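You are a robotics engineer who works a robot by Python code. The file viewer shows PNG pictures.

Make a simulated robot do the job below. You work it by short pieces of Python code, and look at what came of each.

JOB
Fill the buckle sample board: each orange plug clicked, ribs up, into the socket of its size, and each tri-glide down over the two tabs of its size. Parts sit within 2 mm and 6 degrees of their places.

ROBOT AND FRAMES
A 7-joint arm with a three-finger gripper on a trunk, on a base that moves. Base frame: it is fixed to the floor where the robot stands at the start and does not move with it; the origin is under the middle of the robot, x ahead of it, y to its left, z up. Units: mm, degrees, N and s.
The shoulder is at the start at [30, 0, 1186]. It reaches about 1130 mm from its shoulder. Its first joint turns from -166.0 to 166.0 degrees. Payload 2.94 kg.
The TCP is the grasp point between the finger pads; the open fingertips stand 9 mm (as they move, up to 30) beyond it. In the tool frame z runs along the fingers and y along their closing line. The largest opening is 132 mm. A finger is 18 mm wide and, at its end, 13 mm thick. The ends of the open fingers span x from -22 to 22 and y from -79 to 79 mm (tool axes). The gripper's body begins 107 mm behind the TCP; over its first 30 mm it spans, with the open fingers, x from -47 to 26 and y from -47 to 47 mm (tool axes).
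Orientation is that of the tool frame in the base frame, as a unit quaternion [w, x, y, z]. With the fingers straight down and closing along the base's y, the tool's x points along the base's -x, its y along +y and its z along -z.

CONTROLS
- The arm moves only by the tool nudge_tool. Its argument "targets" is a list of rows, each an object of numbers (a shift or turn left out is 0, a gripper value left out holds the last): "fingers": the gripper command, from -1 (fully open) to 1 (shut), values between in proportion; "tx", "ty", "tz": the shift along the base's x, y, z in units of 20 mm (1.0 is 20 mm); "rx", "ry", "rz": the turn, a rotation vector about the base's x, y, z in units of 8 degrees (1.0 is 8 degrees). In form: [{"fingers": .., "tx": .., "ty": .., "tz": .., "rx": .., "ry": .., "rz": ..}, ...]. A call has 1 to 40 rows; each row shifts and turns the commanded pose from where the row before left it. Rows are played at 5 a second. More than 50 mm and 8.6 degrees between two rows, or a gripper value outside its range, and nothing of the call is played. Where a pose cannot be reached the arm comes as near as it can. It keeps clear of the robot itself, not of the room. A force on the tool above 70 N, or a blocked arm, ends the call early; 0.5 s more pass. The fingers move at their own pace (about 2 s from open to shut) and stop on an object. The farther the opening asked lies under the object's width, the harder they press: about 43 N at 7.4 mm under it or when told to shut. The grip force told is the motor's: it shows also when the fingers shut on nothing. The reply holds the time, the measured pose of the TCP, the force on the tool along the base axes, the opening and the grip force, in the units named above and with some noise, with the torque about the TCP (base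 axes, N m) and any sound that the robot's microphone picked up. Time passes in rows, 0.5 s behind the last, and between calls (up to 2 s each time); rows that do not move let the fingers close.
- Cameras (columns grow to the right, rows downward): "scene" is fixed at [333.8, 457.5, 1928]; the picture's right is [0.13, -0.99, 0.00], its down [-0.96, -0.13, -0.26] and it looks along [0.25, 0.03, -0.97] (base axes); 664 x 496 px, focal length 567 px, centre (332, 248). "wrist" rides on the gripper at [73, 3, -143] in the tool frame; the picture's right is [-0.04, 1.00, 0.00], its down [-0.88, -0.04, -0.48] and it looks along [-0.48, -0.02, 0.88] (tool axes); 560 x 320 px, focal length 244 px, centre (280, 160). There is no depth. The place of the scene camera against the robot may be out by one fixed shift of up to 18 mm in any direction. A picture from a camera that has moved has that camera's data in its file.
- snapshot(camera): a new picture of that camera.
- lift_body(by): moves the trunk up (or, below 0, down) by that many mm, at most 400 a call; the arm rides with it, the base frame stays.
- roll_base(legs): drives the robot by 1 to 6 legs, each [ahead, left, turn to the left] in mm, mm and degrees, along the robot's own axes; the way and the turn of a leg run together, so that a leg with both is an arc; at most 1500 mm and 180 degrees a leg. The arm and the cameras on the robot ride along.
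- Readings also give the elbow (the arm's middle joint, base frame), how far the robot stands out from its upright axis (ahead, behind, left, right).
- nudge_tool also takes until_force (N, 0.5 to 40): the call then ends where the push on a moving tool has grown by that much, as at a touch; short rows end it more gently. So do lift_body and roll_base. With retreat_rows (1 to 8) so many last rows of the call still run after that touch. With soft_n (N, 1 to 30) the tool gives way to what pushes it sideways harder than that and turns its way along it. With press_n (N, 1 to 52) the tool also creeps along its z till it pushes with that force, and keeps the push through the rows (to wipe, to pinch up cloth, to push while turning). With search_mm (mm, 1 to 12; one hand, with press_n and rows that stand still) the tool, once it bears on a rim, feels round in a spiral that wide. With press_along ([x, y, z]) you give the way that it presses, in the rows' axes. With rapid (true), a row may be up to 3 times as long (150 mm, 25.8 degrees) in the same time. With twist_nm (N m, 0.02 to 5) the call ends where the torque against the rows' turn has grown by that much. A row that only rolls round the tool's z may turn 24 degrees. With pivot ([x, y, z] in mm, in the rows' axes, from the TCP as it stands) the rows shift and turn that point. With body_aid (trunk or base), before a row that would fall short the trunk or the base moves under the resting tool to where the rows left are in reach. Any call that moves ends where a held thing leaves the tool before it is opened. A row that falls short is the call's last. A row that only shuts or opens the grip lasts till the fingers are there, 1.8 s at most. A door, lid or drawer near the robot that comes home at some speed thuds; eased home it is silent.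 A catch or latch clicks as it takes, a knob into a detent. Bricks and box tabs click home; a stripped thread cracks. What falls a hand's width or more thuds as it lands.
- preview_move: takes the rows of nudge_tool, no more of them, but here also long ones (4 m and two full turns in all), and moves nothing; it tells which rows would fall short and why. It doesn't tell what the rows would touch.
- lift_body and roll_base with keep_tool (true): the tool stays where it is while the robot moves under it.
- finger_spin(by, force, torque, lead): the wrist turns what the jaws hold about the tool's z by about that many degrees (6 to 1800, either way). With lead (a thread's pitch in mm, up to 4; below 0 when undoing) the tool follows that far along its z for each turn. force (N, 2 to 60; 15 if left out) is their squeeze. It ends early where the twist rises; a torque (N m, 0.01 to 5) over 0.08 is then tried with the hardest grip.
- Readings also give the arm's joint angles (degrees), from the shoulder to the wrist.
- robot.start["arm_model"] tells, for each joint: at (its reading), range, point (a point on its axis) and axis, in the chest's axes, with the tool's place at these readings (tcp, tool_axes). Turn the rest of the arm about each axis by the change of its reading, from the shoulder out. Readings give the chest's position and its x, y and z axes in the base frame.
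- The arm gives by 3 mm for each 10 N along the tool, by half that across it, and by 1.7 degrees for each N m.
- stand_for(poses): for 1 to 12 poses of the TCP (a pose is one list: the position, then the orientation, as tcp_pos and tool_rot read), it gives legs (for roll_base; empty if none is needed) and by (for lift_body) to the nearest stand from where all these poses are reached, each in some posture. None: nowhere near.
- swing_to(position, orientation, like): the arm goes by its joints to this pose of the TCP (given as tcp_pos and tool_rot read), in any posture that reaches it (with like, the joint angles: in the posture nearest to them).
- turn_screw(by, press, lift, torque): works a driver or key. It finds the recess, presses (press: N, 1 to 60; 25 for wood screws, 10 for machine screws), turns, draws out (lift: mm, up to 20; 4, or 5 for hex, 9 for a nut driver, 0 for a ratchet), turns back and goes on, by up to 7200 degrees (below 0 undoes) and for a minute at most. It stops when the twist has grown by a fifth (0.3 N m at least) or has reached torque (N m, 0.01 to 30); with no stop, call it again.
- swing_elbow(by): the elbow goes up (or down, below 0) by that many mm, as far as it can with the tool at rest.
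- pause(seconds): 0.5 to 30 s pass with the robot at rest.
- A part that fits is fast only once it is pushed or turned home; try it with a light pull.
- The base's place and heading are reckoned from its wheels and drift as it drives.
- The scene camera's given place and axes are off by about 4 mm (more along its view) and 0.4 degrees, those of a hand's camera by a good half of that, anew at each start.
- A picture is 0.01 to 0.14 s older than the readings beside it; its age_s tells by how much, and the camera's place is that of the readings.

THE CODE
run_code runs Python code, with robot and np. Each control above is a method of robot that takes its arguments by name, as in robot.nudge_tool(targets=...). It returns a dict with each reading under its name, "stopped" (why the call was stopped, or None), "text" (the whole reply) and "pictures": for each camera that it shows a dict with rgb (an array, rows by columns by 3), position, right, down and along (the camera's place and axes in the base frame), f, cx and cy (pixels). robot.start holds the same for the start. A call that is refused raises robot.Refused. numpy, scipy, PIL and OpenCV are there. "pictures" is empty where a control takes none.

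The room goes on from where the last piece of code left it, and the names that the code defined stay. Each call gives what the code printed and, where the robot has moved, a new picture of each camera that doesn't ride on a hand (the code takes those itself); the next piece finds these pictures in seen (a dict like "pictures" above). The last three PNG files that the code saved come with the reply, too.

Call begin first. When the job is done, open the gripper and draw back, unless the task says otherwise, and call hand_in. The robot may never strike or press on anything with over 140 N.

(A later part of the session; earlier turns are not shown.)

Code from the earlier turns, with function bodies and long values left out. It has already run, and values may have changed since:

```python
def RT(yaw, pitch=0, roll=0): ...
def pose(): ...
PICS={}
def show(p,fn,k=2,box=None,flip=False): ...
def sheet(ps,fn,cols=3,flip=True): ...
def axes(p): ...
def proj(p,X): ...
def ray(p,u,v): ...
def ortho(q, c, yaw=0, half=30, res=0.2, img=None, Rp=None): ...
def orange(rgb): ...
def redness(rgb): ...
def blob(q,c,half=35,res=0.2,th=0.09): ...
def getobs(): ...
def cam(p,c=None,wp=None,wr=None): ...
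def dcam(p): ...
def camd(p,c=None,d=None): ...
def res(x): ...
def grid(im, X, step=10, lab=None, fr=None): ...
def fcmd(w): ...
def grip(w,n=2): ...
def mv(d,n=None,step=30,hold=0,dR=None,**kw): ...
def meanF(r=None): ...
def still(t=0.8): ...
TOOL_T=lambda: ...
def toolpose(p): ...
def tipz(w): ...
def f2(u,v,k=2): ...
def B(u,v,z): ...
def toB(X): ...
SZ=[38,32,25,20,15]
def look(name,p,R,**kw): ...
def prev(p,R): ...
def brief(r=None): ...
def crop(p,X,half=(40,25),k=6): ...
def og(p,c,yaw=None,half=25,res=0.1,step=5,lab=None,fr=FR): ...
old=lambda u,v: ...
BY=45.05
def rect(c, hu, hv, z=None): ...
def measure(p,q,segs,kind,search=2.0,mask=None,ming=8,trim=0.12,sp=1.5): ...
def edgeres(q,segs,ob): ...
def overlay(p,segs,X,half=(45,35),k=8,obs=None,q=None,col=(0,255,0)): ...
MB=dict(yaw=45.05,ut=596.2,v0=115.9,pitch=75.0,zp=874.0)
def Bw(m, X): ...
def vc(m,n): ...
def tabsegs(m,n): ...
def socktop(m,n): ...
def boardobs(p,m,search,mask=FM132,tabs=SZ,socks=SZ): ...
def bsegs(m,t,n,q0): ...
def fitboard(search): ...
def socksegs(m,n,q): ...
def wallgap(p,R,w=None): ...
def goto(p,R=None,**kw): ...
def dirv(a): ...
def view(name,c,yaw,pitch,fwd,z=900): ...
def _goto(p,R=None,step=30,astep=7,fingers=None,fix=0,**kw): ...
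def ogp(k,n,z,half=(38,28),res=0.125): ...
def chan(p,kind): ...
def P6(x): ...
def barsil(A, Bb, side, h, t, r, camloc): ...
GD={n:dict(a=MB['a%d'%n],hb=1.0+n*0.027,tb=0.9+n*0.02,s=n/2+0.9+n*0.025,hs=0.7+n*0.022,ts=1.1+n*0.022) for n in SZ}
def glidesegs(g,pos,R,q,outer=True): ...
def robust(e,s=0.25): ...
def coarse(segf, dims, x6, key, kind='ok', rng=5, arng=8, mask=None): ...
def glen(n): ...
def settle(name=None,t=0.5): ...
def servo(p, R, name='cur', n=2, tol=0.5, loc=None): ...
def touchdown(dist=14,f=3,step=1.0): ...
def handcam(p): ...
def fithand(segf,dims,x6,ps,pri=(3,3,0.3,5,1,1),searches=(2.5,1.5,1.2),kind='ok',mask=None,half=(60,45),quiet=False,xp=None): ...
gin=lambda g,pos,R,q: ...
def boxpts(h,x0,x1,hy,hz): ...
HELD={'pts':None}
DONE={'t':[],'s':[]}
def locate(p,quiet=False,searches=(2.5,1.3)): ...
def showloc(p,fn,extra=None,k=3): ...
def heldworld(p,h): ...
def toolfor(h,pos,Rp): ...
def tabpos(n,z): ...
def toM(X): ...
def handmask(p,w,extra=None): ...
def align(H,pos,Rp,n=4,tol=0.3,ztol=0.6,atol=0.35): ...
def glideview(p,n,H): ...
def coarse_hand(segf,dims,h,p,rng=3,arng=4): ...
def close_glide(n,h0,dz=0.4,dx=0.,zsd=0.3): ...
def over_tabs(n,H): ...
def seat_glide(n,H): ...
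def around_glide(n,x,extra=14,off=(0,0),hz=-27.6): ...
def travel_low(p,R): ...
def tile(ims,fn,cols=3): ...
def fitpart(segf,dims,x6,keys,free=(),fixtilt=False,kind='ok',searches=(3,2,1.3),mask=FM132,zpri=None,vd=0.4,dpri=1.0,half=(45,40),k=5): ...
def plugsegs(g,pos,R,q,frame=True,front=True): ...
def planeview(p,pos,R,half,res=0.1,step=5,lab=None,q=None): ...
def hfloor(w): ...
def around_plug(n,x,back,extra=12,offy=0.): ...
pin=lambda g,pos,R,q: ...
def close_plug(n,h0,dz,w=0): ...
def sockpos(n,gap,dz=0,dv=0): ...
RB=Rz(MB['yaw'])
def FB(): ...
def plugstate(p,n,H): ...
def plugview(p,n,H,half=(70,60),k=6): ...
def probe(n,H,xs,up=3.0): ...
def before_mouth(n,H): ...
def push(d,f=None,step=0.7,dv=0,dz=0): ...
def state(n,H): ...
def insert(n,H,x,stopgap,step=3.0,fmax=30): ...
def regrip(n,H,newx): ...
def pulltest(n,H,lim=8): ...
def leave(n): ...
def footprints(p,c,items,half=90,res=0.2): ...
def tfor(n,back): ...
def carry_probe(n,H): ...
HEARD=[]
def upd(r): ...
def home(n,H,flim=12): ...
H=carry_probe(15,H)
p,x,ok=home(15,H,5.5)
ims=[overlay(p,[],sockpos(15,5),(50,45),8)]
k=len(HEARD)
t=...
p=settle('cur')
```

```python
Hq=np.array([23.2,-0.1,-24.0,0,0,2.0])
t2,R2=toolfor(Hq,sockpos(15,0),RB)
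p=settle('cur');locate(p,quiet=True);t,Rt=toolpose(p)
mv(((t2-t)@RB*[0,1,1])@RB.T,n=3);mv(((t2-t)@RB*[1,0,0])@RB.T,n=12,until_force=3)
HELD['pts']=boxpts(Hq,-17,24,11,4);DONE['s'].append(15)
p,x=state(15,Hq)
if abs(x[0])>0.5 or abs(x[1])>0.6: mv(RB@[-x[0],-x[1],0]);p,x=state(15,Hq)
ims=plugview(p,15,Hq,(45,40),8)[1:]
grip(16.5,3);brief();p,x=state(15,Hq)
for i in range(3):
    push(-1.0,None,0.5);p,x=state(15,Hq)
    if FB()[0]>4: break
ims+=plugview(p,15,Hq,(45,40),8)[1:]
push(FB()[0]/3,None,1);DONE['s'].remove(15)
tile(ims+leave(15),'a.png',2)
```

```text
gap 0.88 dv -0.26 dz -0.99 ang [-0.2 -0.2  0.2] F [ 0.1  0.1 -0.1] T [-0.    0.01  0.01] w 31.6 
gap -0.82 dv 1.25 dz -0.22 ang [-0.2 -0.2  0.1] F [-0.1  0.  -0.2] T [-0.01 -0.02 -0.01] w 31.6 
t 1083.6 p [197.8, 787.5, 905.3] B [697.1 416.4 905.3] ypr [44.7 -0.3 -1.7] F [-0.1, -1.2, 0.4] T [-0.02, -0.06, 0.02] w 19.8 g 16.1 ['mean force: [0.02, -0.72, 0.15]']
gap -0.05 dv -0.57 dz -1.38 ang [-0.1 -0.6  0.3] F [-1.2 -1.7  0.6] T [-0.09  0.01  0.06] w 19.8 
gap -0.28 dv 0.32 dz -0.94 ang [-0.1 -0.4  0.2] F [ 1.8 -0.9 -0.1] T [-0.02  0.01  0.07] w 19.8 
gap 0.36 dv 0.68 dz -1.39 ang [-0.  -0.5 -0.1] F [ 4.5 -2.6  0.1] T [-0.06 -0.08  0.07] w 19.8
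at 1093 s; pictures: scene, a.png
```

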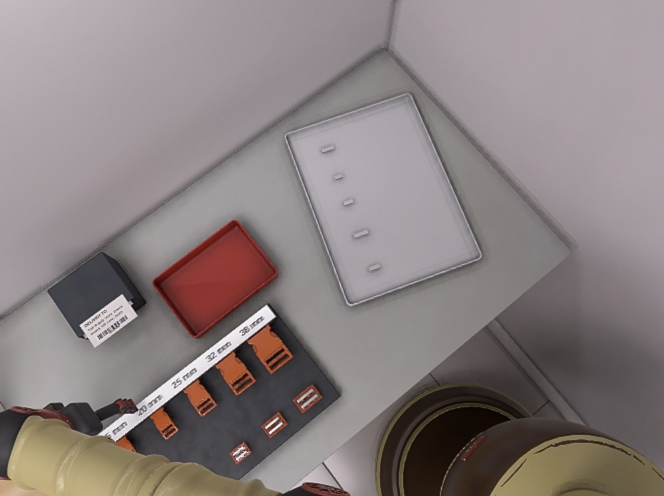

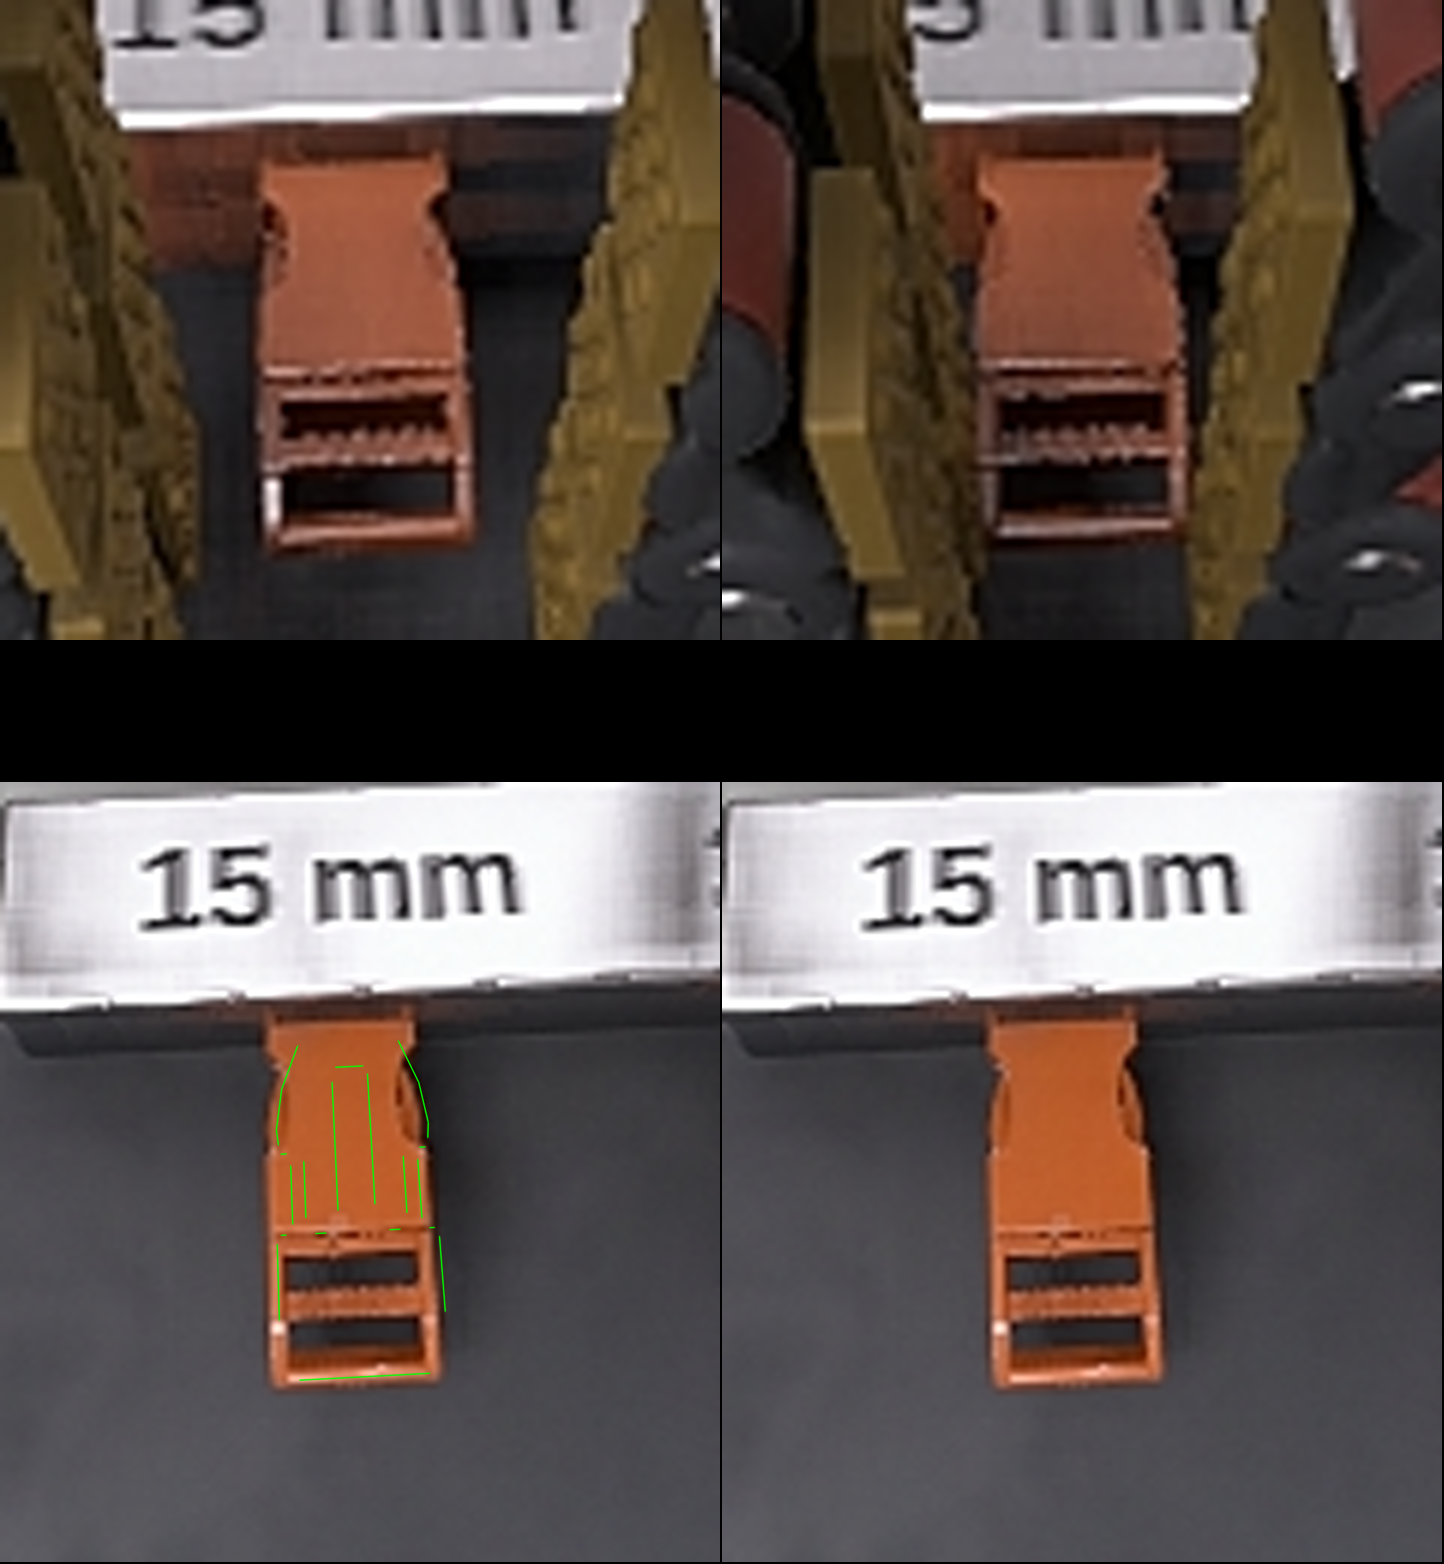

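```python
goto(B(680,380,945),RT(BY));grip(132)
for n in SZ[::-1]:
    p=look('FA%d'%n,B(655,vc(MB,n),915),RT(BY));locate(p,quiet=True)
goto(B(640,116,940),RT(BY+90,0));goto(B(597,150,940),RT(BY+90,-35))
for n in SZ:
    p=look('FE%d'%n,B(597,vc(MB,n)+15,922),RT(BY+90,-35));locate(p,quiet=True)
goto(B(600,380,990),RT(BY+60,0))
ims=[]
for n in SZ:
    x0=np.r_[tabpos(n,874.2),MB['yaw'],0,0]
    x6,_,i1=fitpart(glidesegs,GD[n],x0,['FA%d'%n,'FE%d'%n],searches=(1.5,1.2),vd=0.15)
    print(n,'off',((x6[:3]-x0[:3])@RB).round(2),'angles',(x6[3:]-x0[3:]).round(1))
    ims.append(crop(PICS['FE%d'%n],tabpos(n,876),(50,50),5))
tile(ims,'a.png',3)
p=look('ALL',B(640,266,985),RT(BY));show(p,'b.png',3,flip=True)
```

```text
pose [339.19 504.4  876.1   44.94   0.54  -1.05] sd [0.12 0.12 0.19 0.14 0.3  0.54] {} n 206 rms 0.61
38 off [-0.58 -0.49  1.9 ] angles [ 0.   0.5 -1.1]
pose [286.78 557.94 876.2   44.69   0.77  -0.83] sd [0.12 0.13 0.21 0.18 0.42 0.62] {} n 192 rms 0.72
32 off [ 0.17 -0.54  2.  ] angles [-0.2  0.8 -0.8]
pose [233.39 610.79 876.12  44.48   0.52  -1.16] sd [0.13 0.13 0.22 0.23 0.42 0.96] {} n 181 rms 0.69
25 off [-0.39 -0.37  1.92] angles [-0.4  0.5 -1.2]
pose [180.66 663.87 876.09  45.22   4.21  -0.99] sd [0.13 0.13 0.24 0.3  0.39 1.01] {} n 168 rms 0.69
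20 off [-0.26 -0.56  1.89] angles [ 0.3  4.2 -1. ]
pose [127.28 717.57 876.42  45.06   2.83  -0.96] sd [0.13 0.14 0.53 0.4  3.21 1.67] {} n 132 rms 0.65
15 off [-0.2   0.16  2.22] angles [ 0.1  2.8 -1. ]
at 1124 s; pictures: scene, a.png, b.png
```

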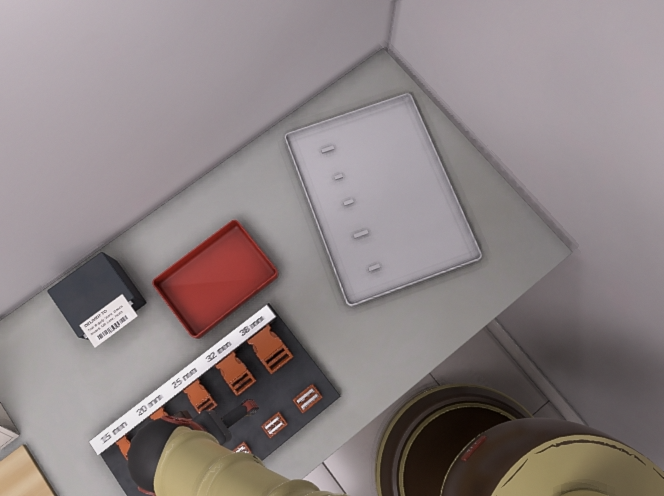

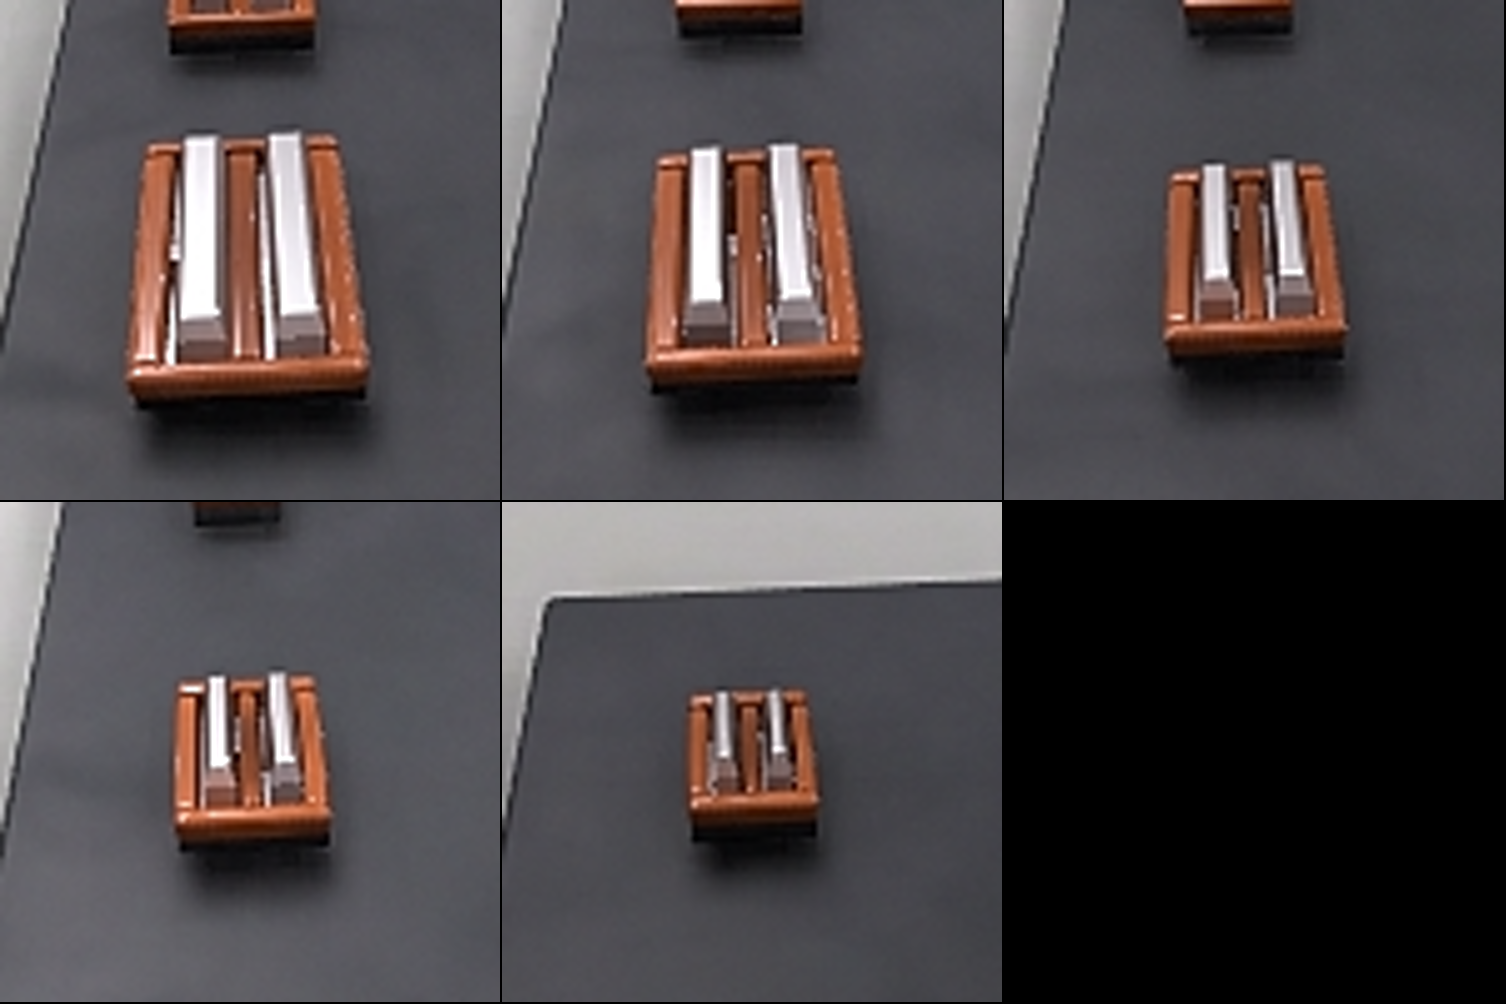

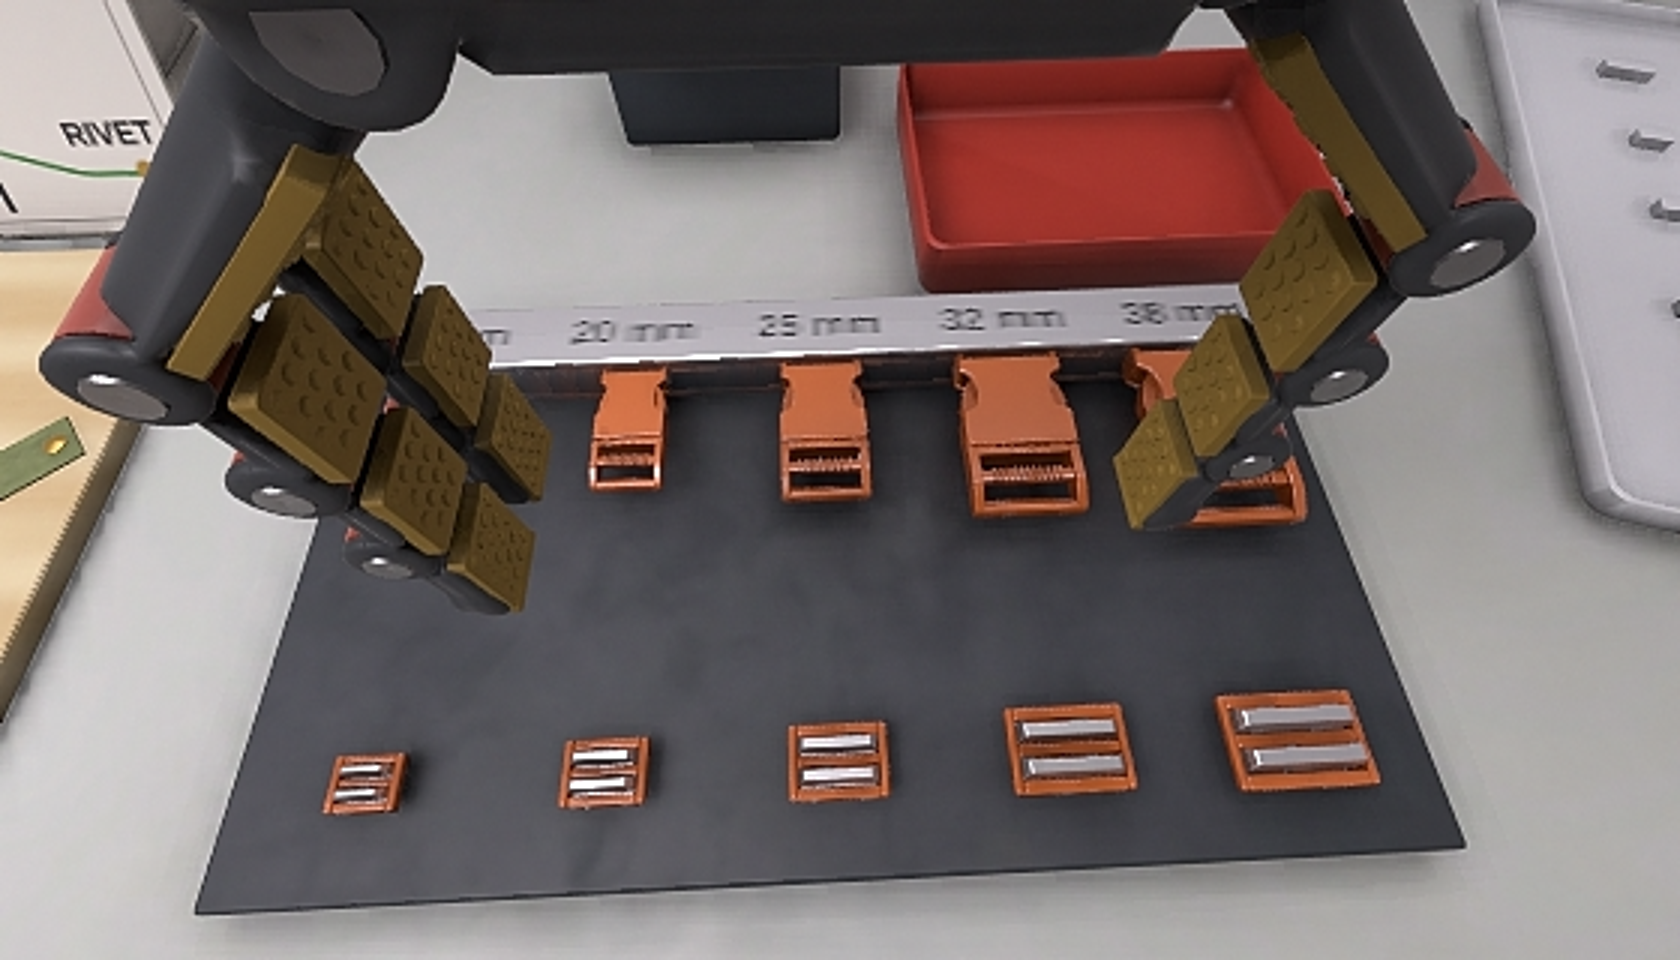

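```python
ims=[]
for n in (38,20):
    p=PICS['FE%d'%n];q=camd(p)
    for z,dv in ((874.2,0.3 if n==38 else -0.2),(876.1,-0.5)):
        S=list(glidesegs(GD[n],tabpos(n,z)+RB@[0,dv,0],RB,q))+list(tabsegs(MB,n)[:8])
        ims.append(overlay(p,S,tabpos(n,876),(36,40) if n==38 else (24,27),10 if n==38 else 15))
tile(ims,'a.png',2)
ims=[]
for n in (38,25):
    Rs=RB@np.array([[0,1,0],[0,0,1],[1,0,0.]])
    for k,y in (('E%d'%n,-MB['L%d'%n]),('FE%d'%n,-MB['L%d'%n]),('FE%d'%n,-GD[n]['s'])):
        ims.append(planeview(PICS[k],tabpos(n,872.5)+RB@[0,y,0],Rs,(14,18),0.06,2,'%s y%.1f'%(k,y)))
tile(ims,'b.png',3)
```

```text
at 1124 s; pictures: a.png, b.png
```

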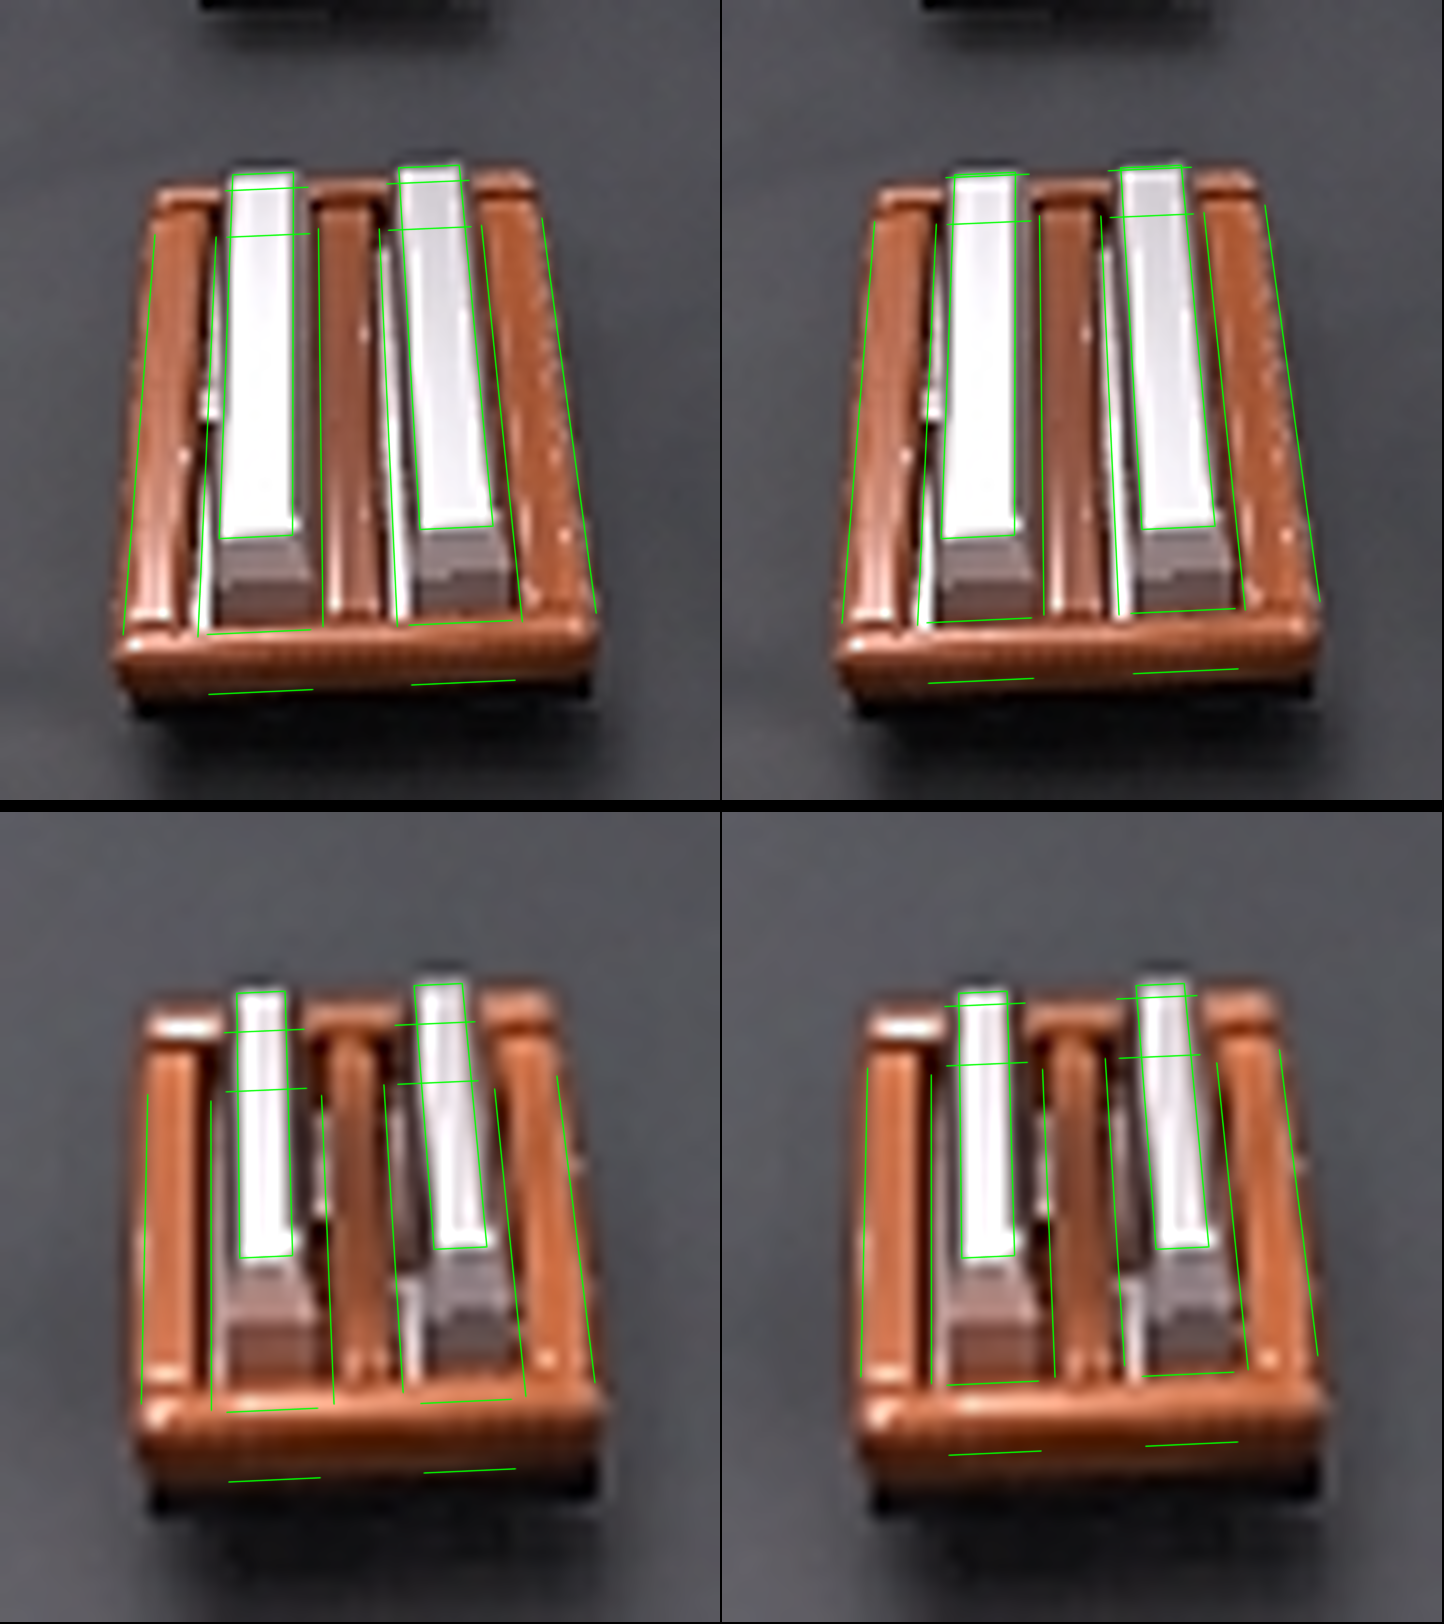

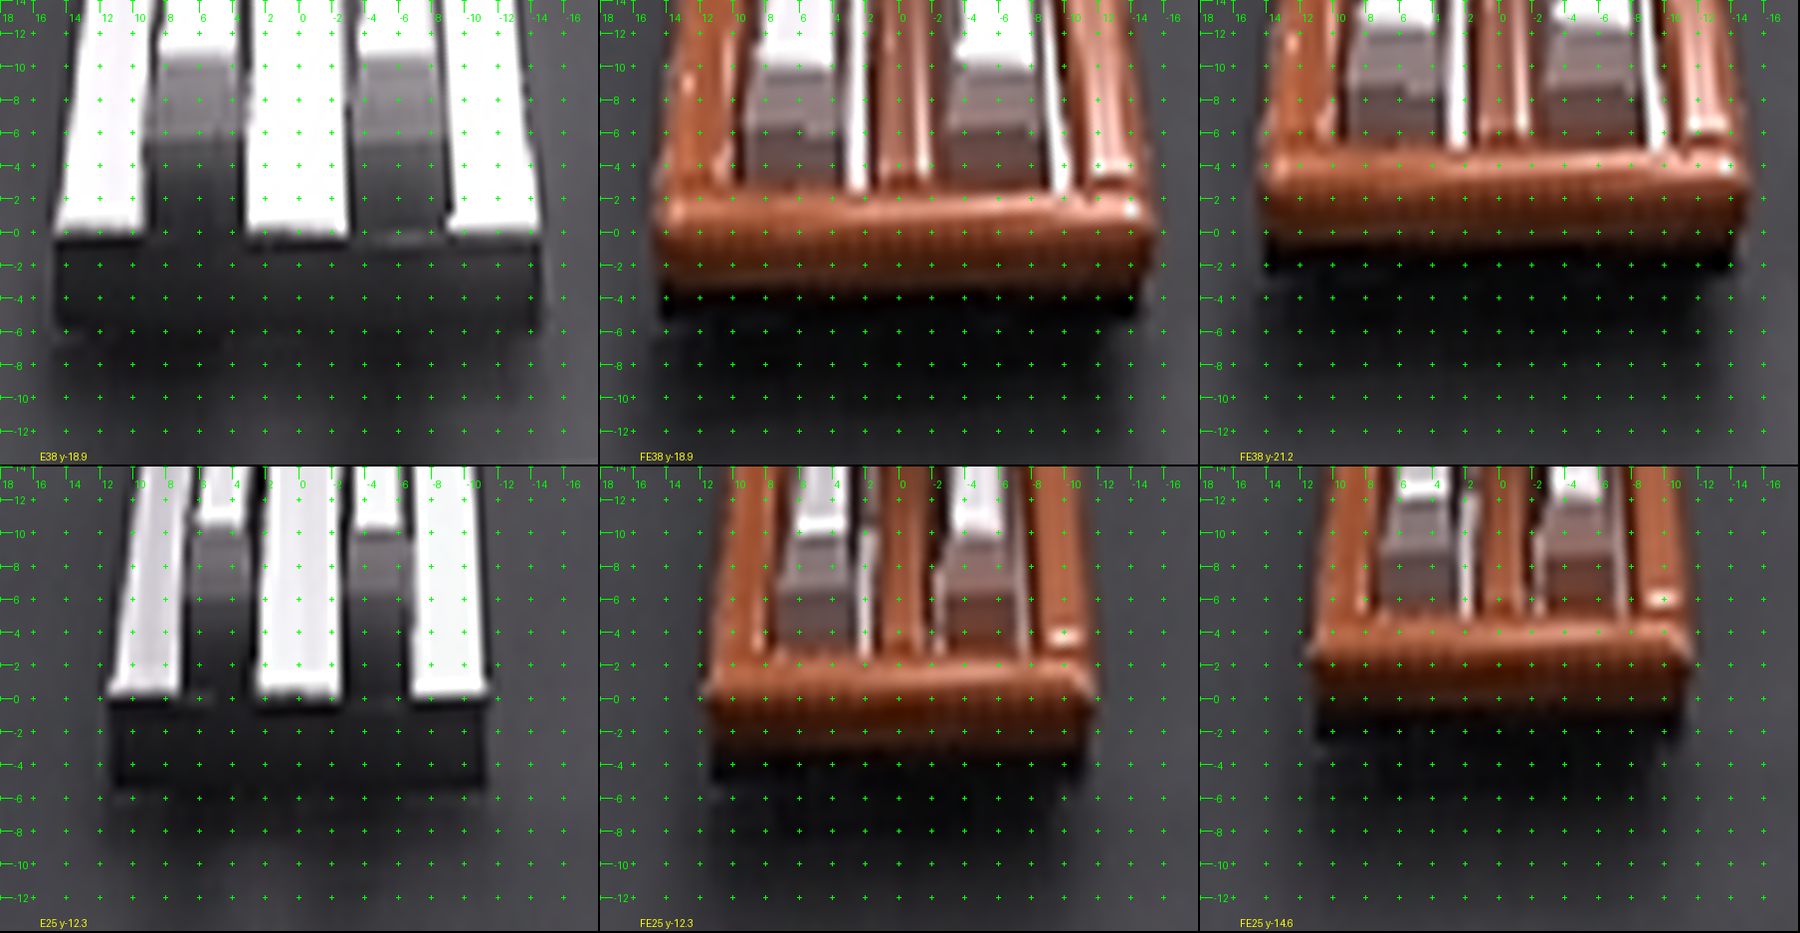

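```python
r = mv([0,0,100])
try:
    r = goto(B(480,200,1110), RT(BY))
except Exception as e:
    print('err', e)
r = robot.pause(seconds=1.0)
print(r['text'])
```

```text
clock: 1127.6
tcp_pos: [197.6, 481.7, 1109.0]
tool_rot: [0.001, -0.382, 0.924, 0.001]
wrist_force: [0.2, 0.4, 1.0]
mean force: [-0.11, 0.02, -0.07]
torque: [0.0, 0.02, 0.01]
width: 131.5
grip_force: 0.0
joint angles: [-37.0, -6.1, 23.2, 113.0, 0.0, 49.6, 42.1]
elbow: [180.5, 134.0, 1616.3]
trunk travel left (down, up): [-254.0, 286.0]
robot x, y, heading: [154.8, 31.0, 50.1]
stands out: [438.0, 275.0, 348.0, 270.0]
chest position: [155.3, 34.2, 1188.7]
chest axes: [[0.6422, 0.7665, -0.0026], [-0.7665, 0.6422, -0.0025], [-0.0003, 0.0036, 1.0]]
stops so far: 1
at 1128 s; pictures: scene
```

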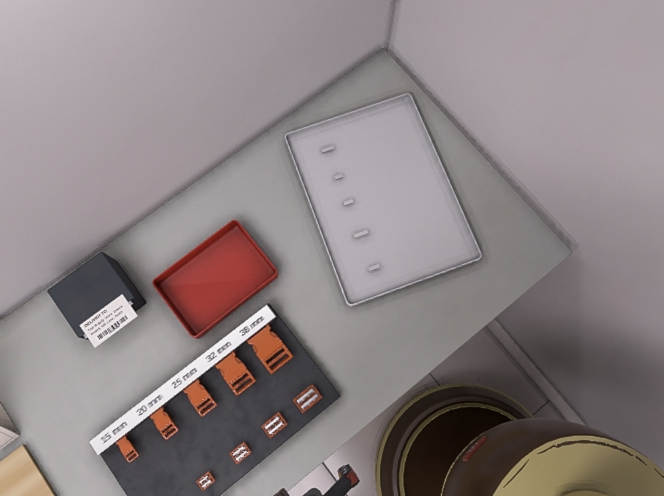

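```python
from PIL import Image
r = robot.snapshot(camera='wrist')
im = r['pictures']['wrist']['rgb']
Image.fromarray(im.astype(np.uint8)).resize((1400,800), Image.LANCZOS).save('final_wrist.png')
s = robot.snapshot(camera='scene')['pictures']['scene']['rgb']
Image.fromarray(s.astype(np.uint8)).crop((80,290,350,496)).resize((1080,824), Image.LANCZOS).save('final_board.png')
Image.fromarray(s.astype(np.uint8)).crop((270,80,500,320)).resize((920,960), Image.LANCZOS).save('final_tray.png')
```

```text
at 1128 s; pictures: final_wrist.png, final_board.png, final_tray.png
```

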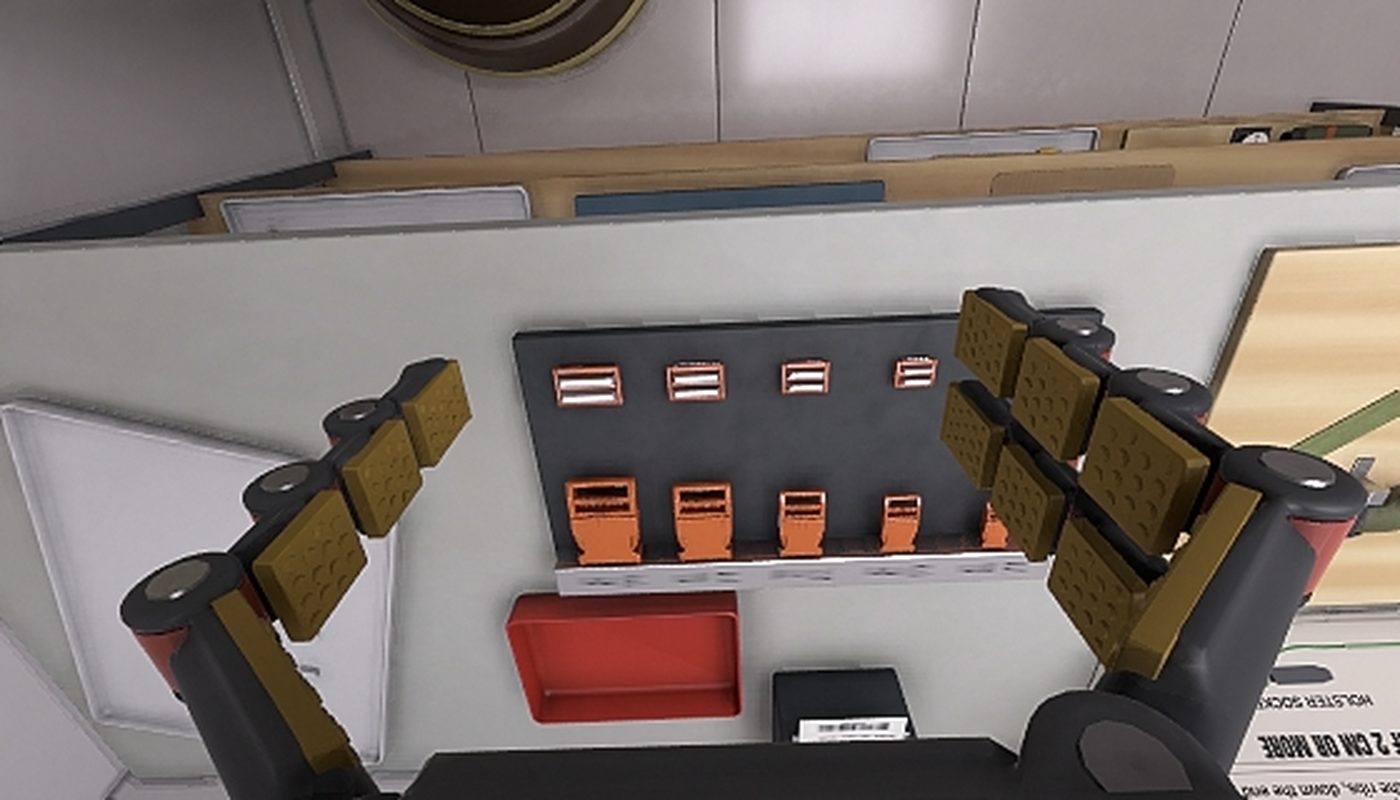

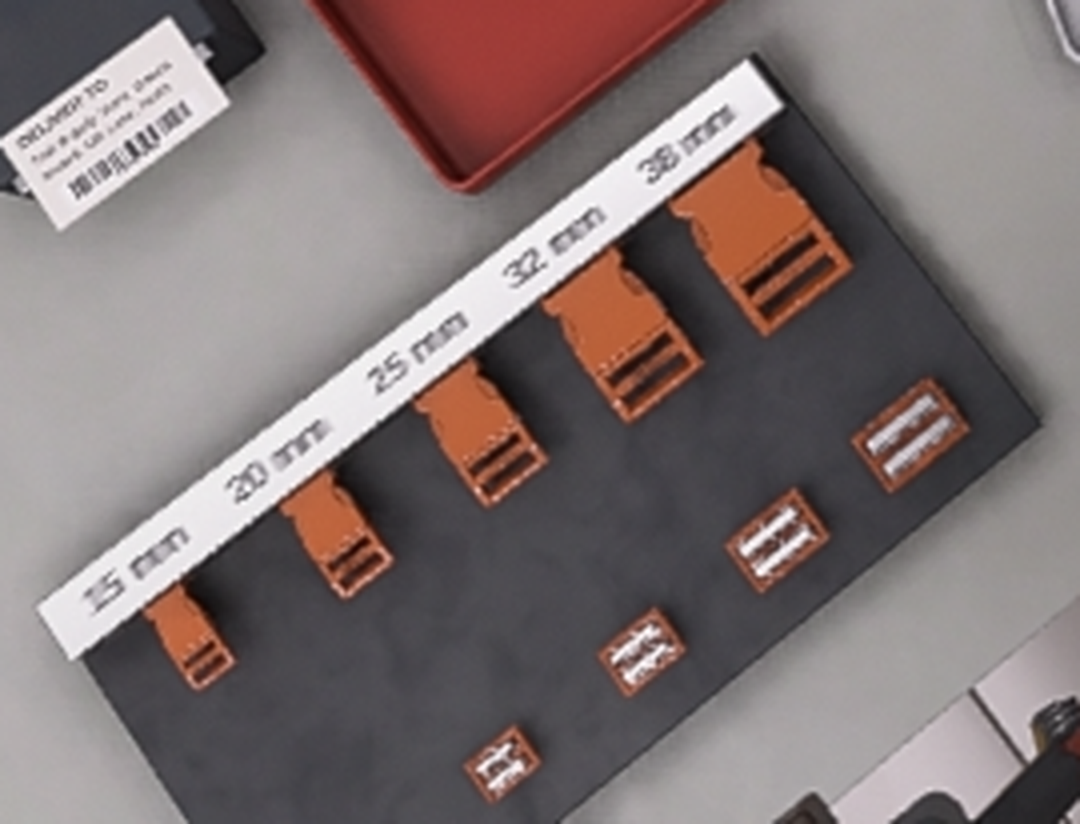

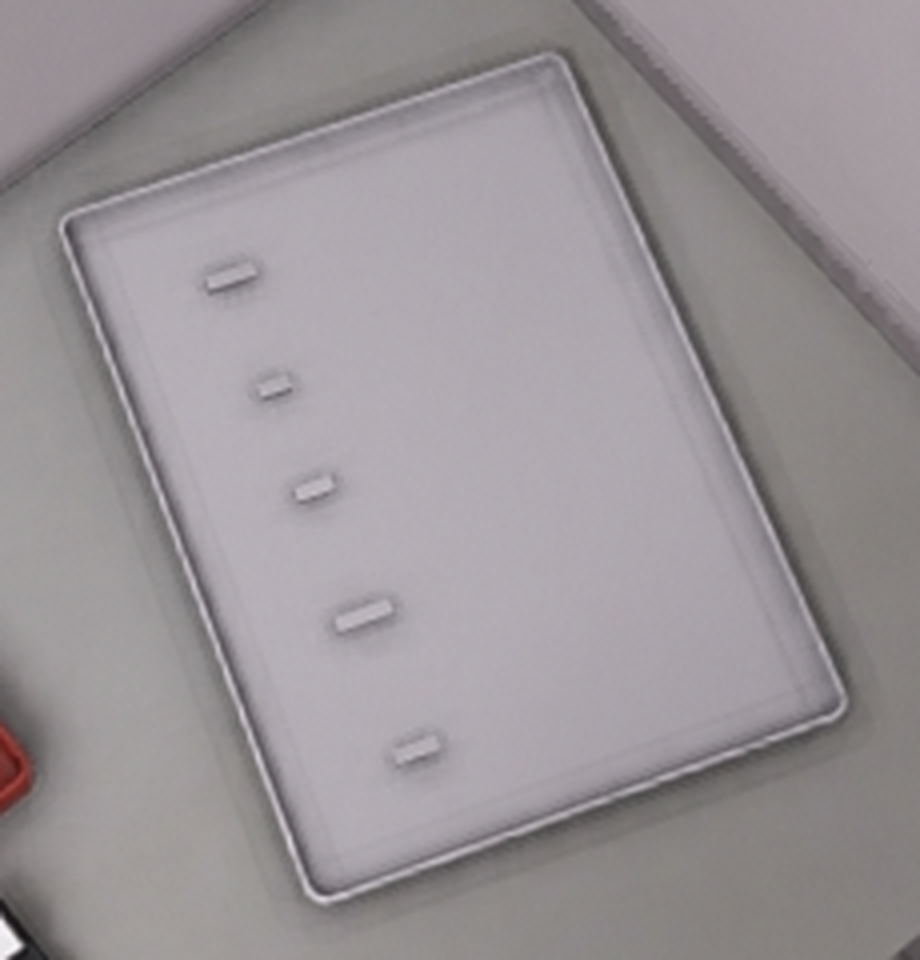

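```python
d = np.array([-np.sin(np.radians(BY)), np.cos(np.radians(BY)), 0])*110
r = mv(list(d))
r = robot.snapshot(camera='wrist')
im = r['pictures']['wrist']['rgb']
Image.fromarray(im.astype(np.uint8)).resize((1400,800), Image.LANCZOS).save('final_wrist.png')
print(robot.pause(seconds=0.5)['text'])
```

```text
clock: 1129.4
tcp_pos: [119.2, 559.6, 1109.0]
tool_rot: [0.001, -0.382, 0.924, 0.001]
wrist_force: [0.8, 0.8, 0.1]
mean force: [-0.25, 0.18, -0.42]
torque: [0.0, 0.01, 0.02]
width: 131.5
grip_force: 0.1
joint angles: [-46.3, 4.0, 21.7, 101.5, 0.0, 52.6, 51.5]
elbow: [158.2, 201.0, 1598.7]
trunk travel left (down, up): [-254.0, 286.0]
robot x, y, heading: [154.8, 31.0, 50.1]
stands out: [447.0, 275.0, 459.0, 270.0]
chest position: [155.7, 35.4, 1188.6]
chest axes: [[0.6422, 0.7665, -0.003], [-0.7665, 0.6422, -0.0036], [-0.0008, 0.0046, 1.0]]
stops so far: 1
at 1129 s; pictures: scene, final_wrist.png
```

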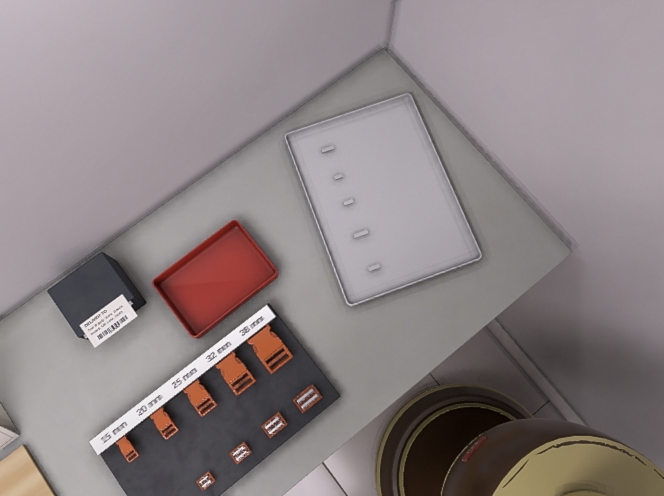

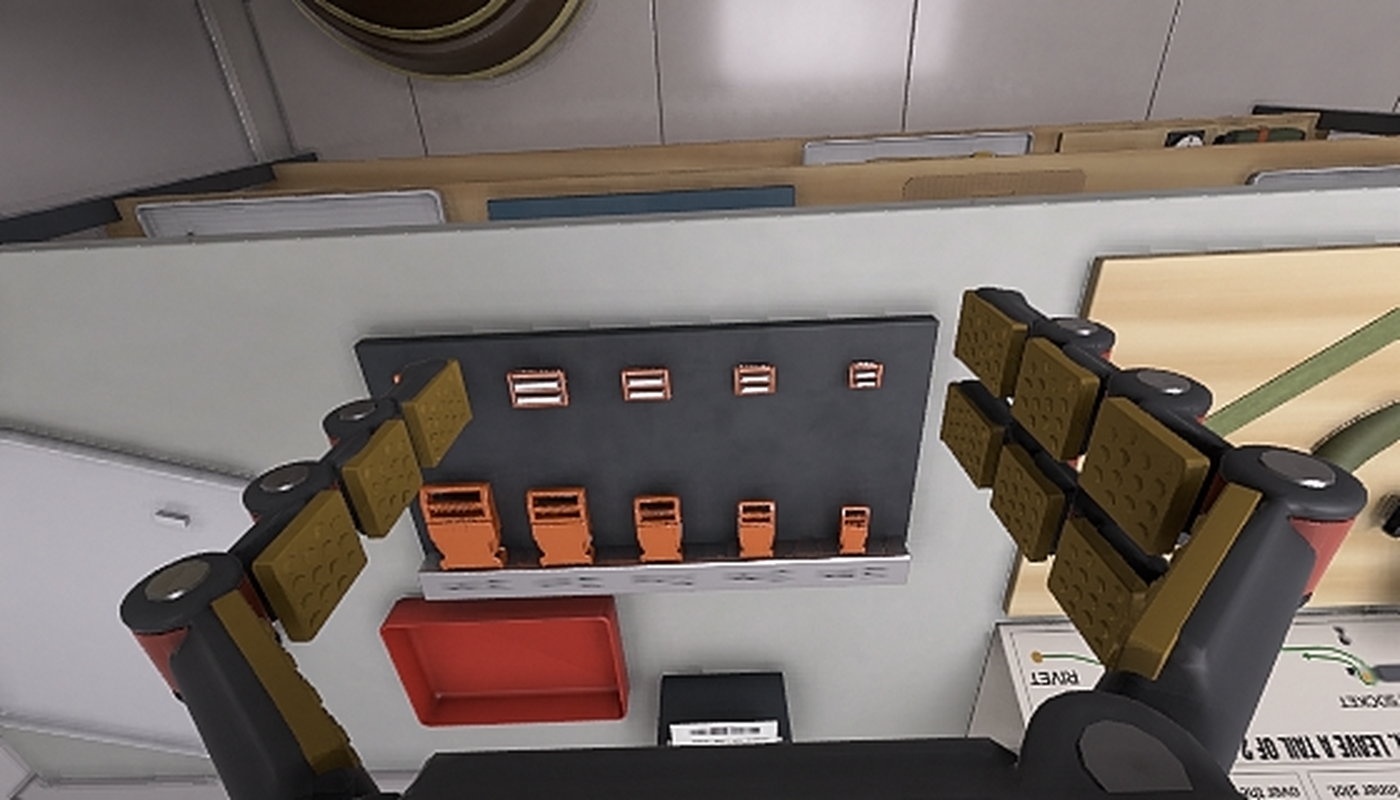

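Request:
hand_in()

```text
Handed in.
```

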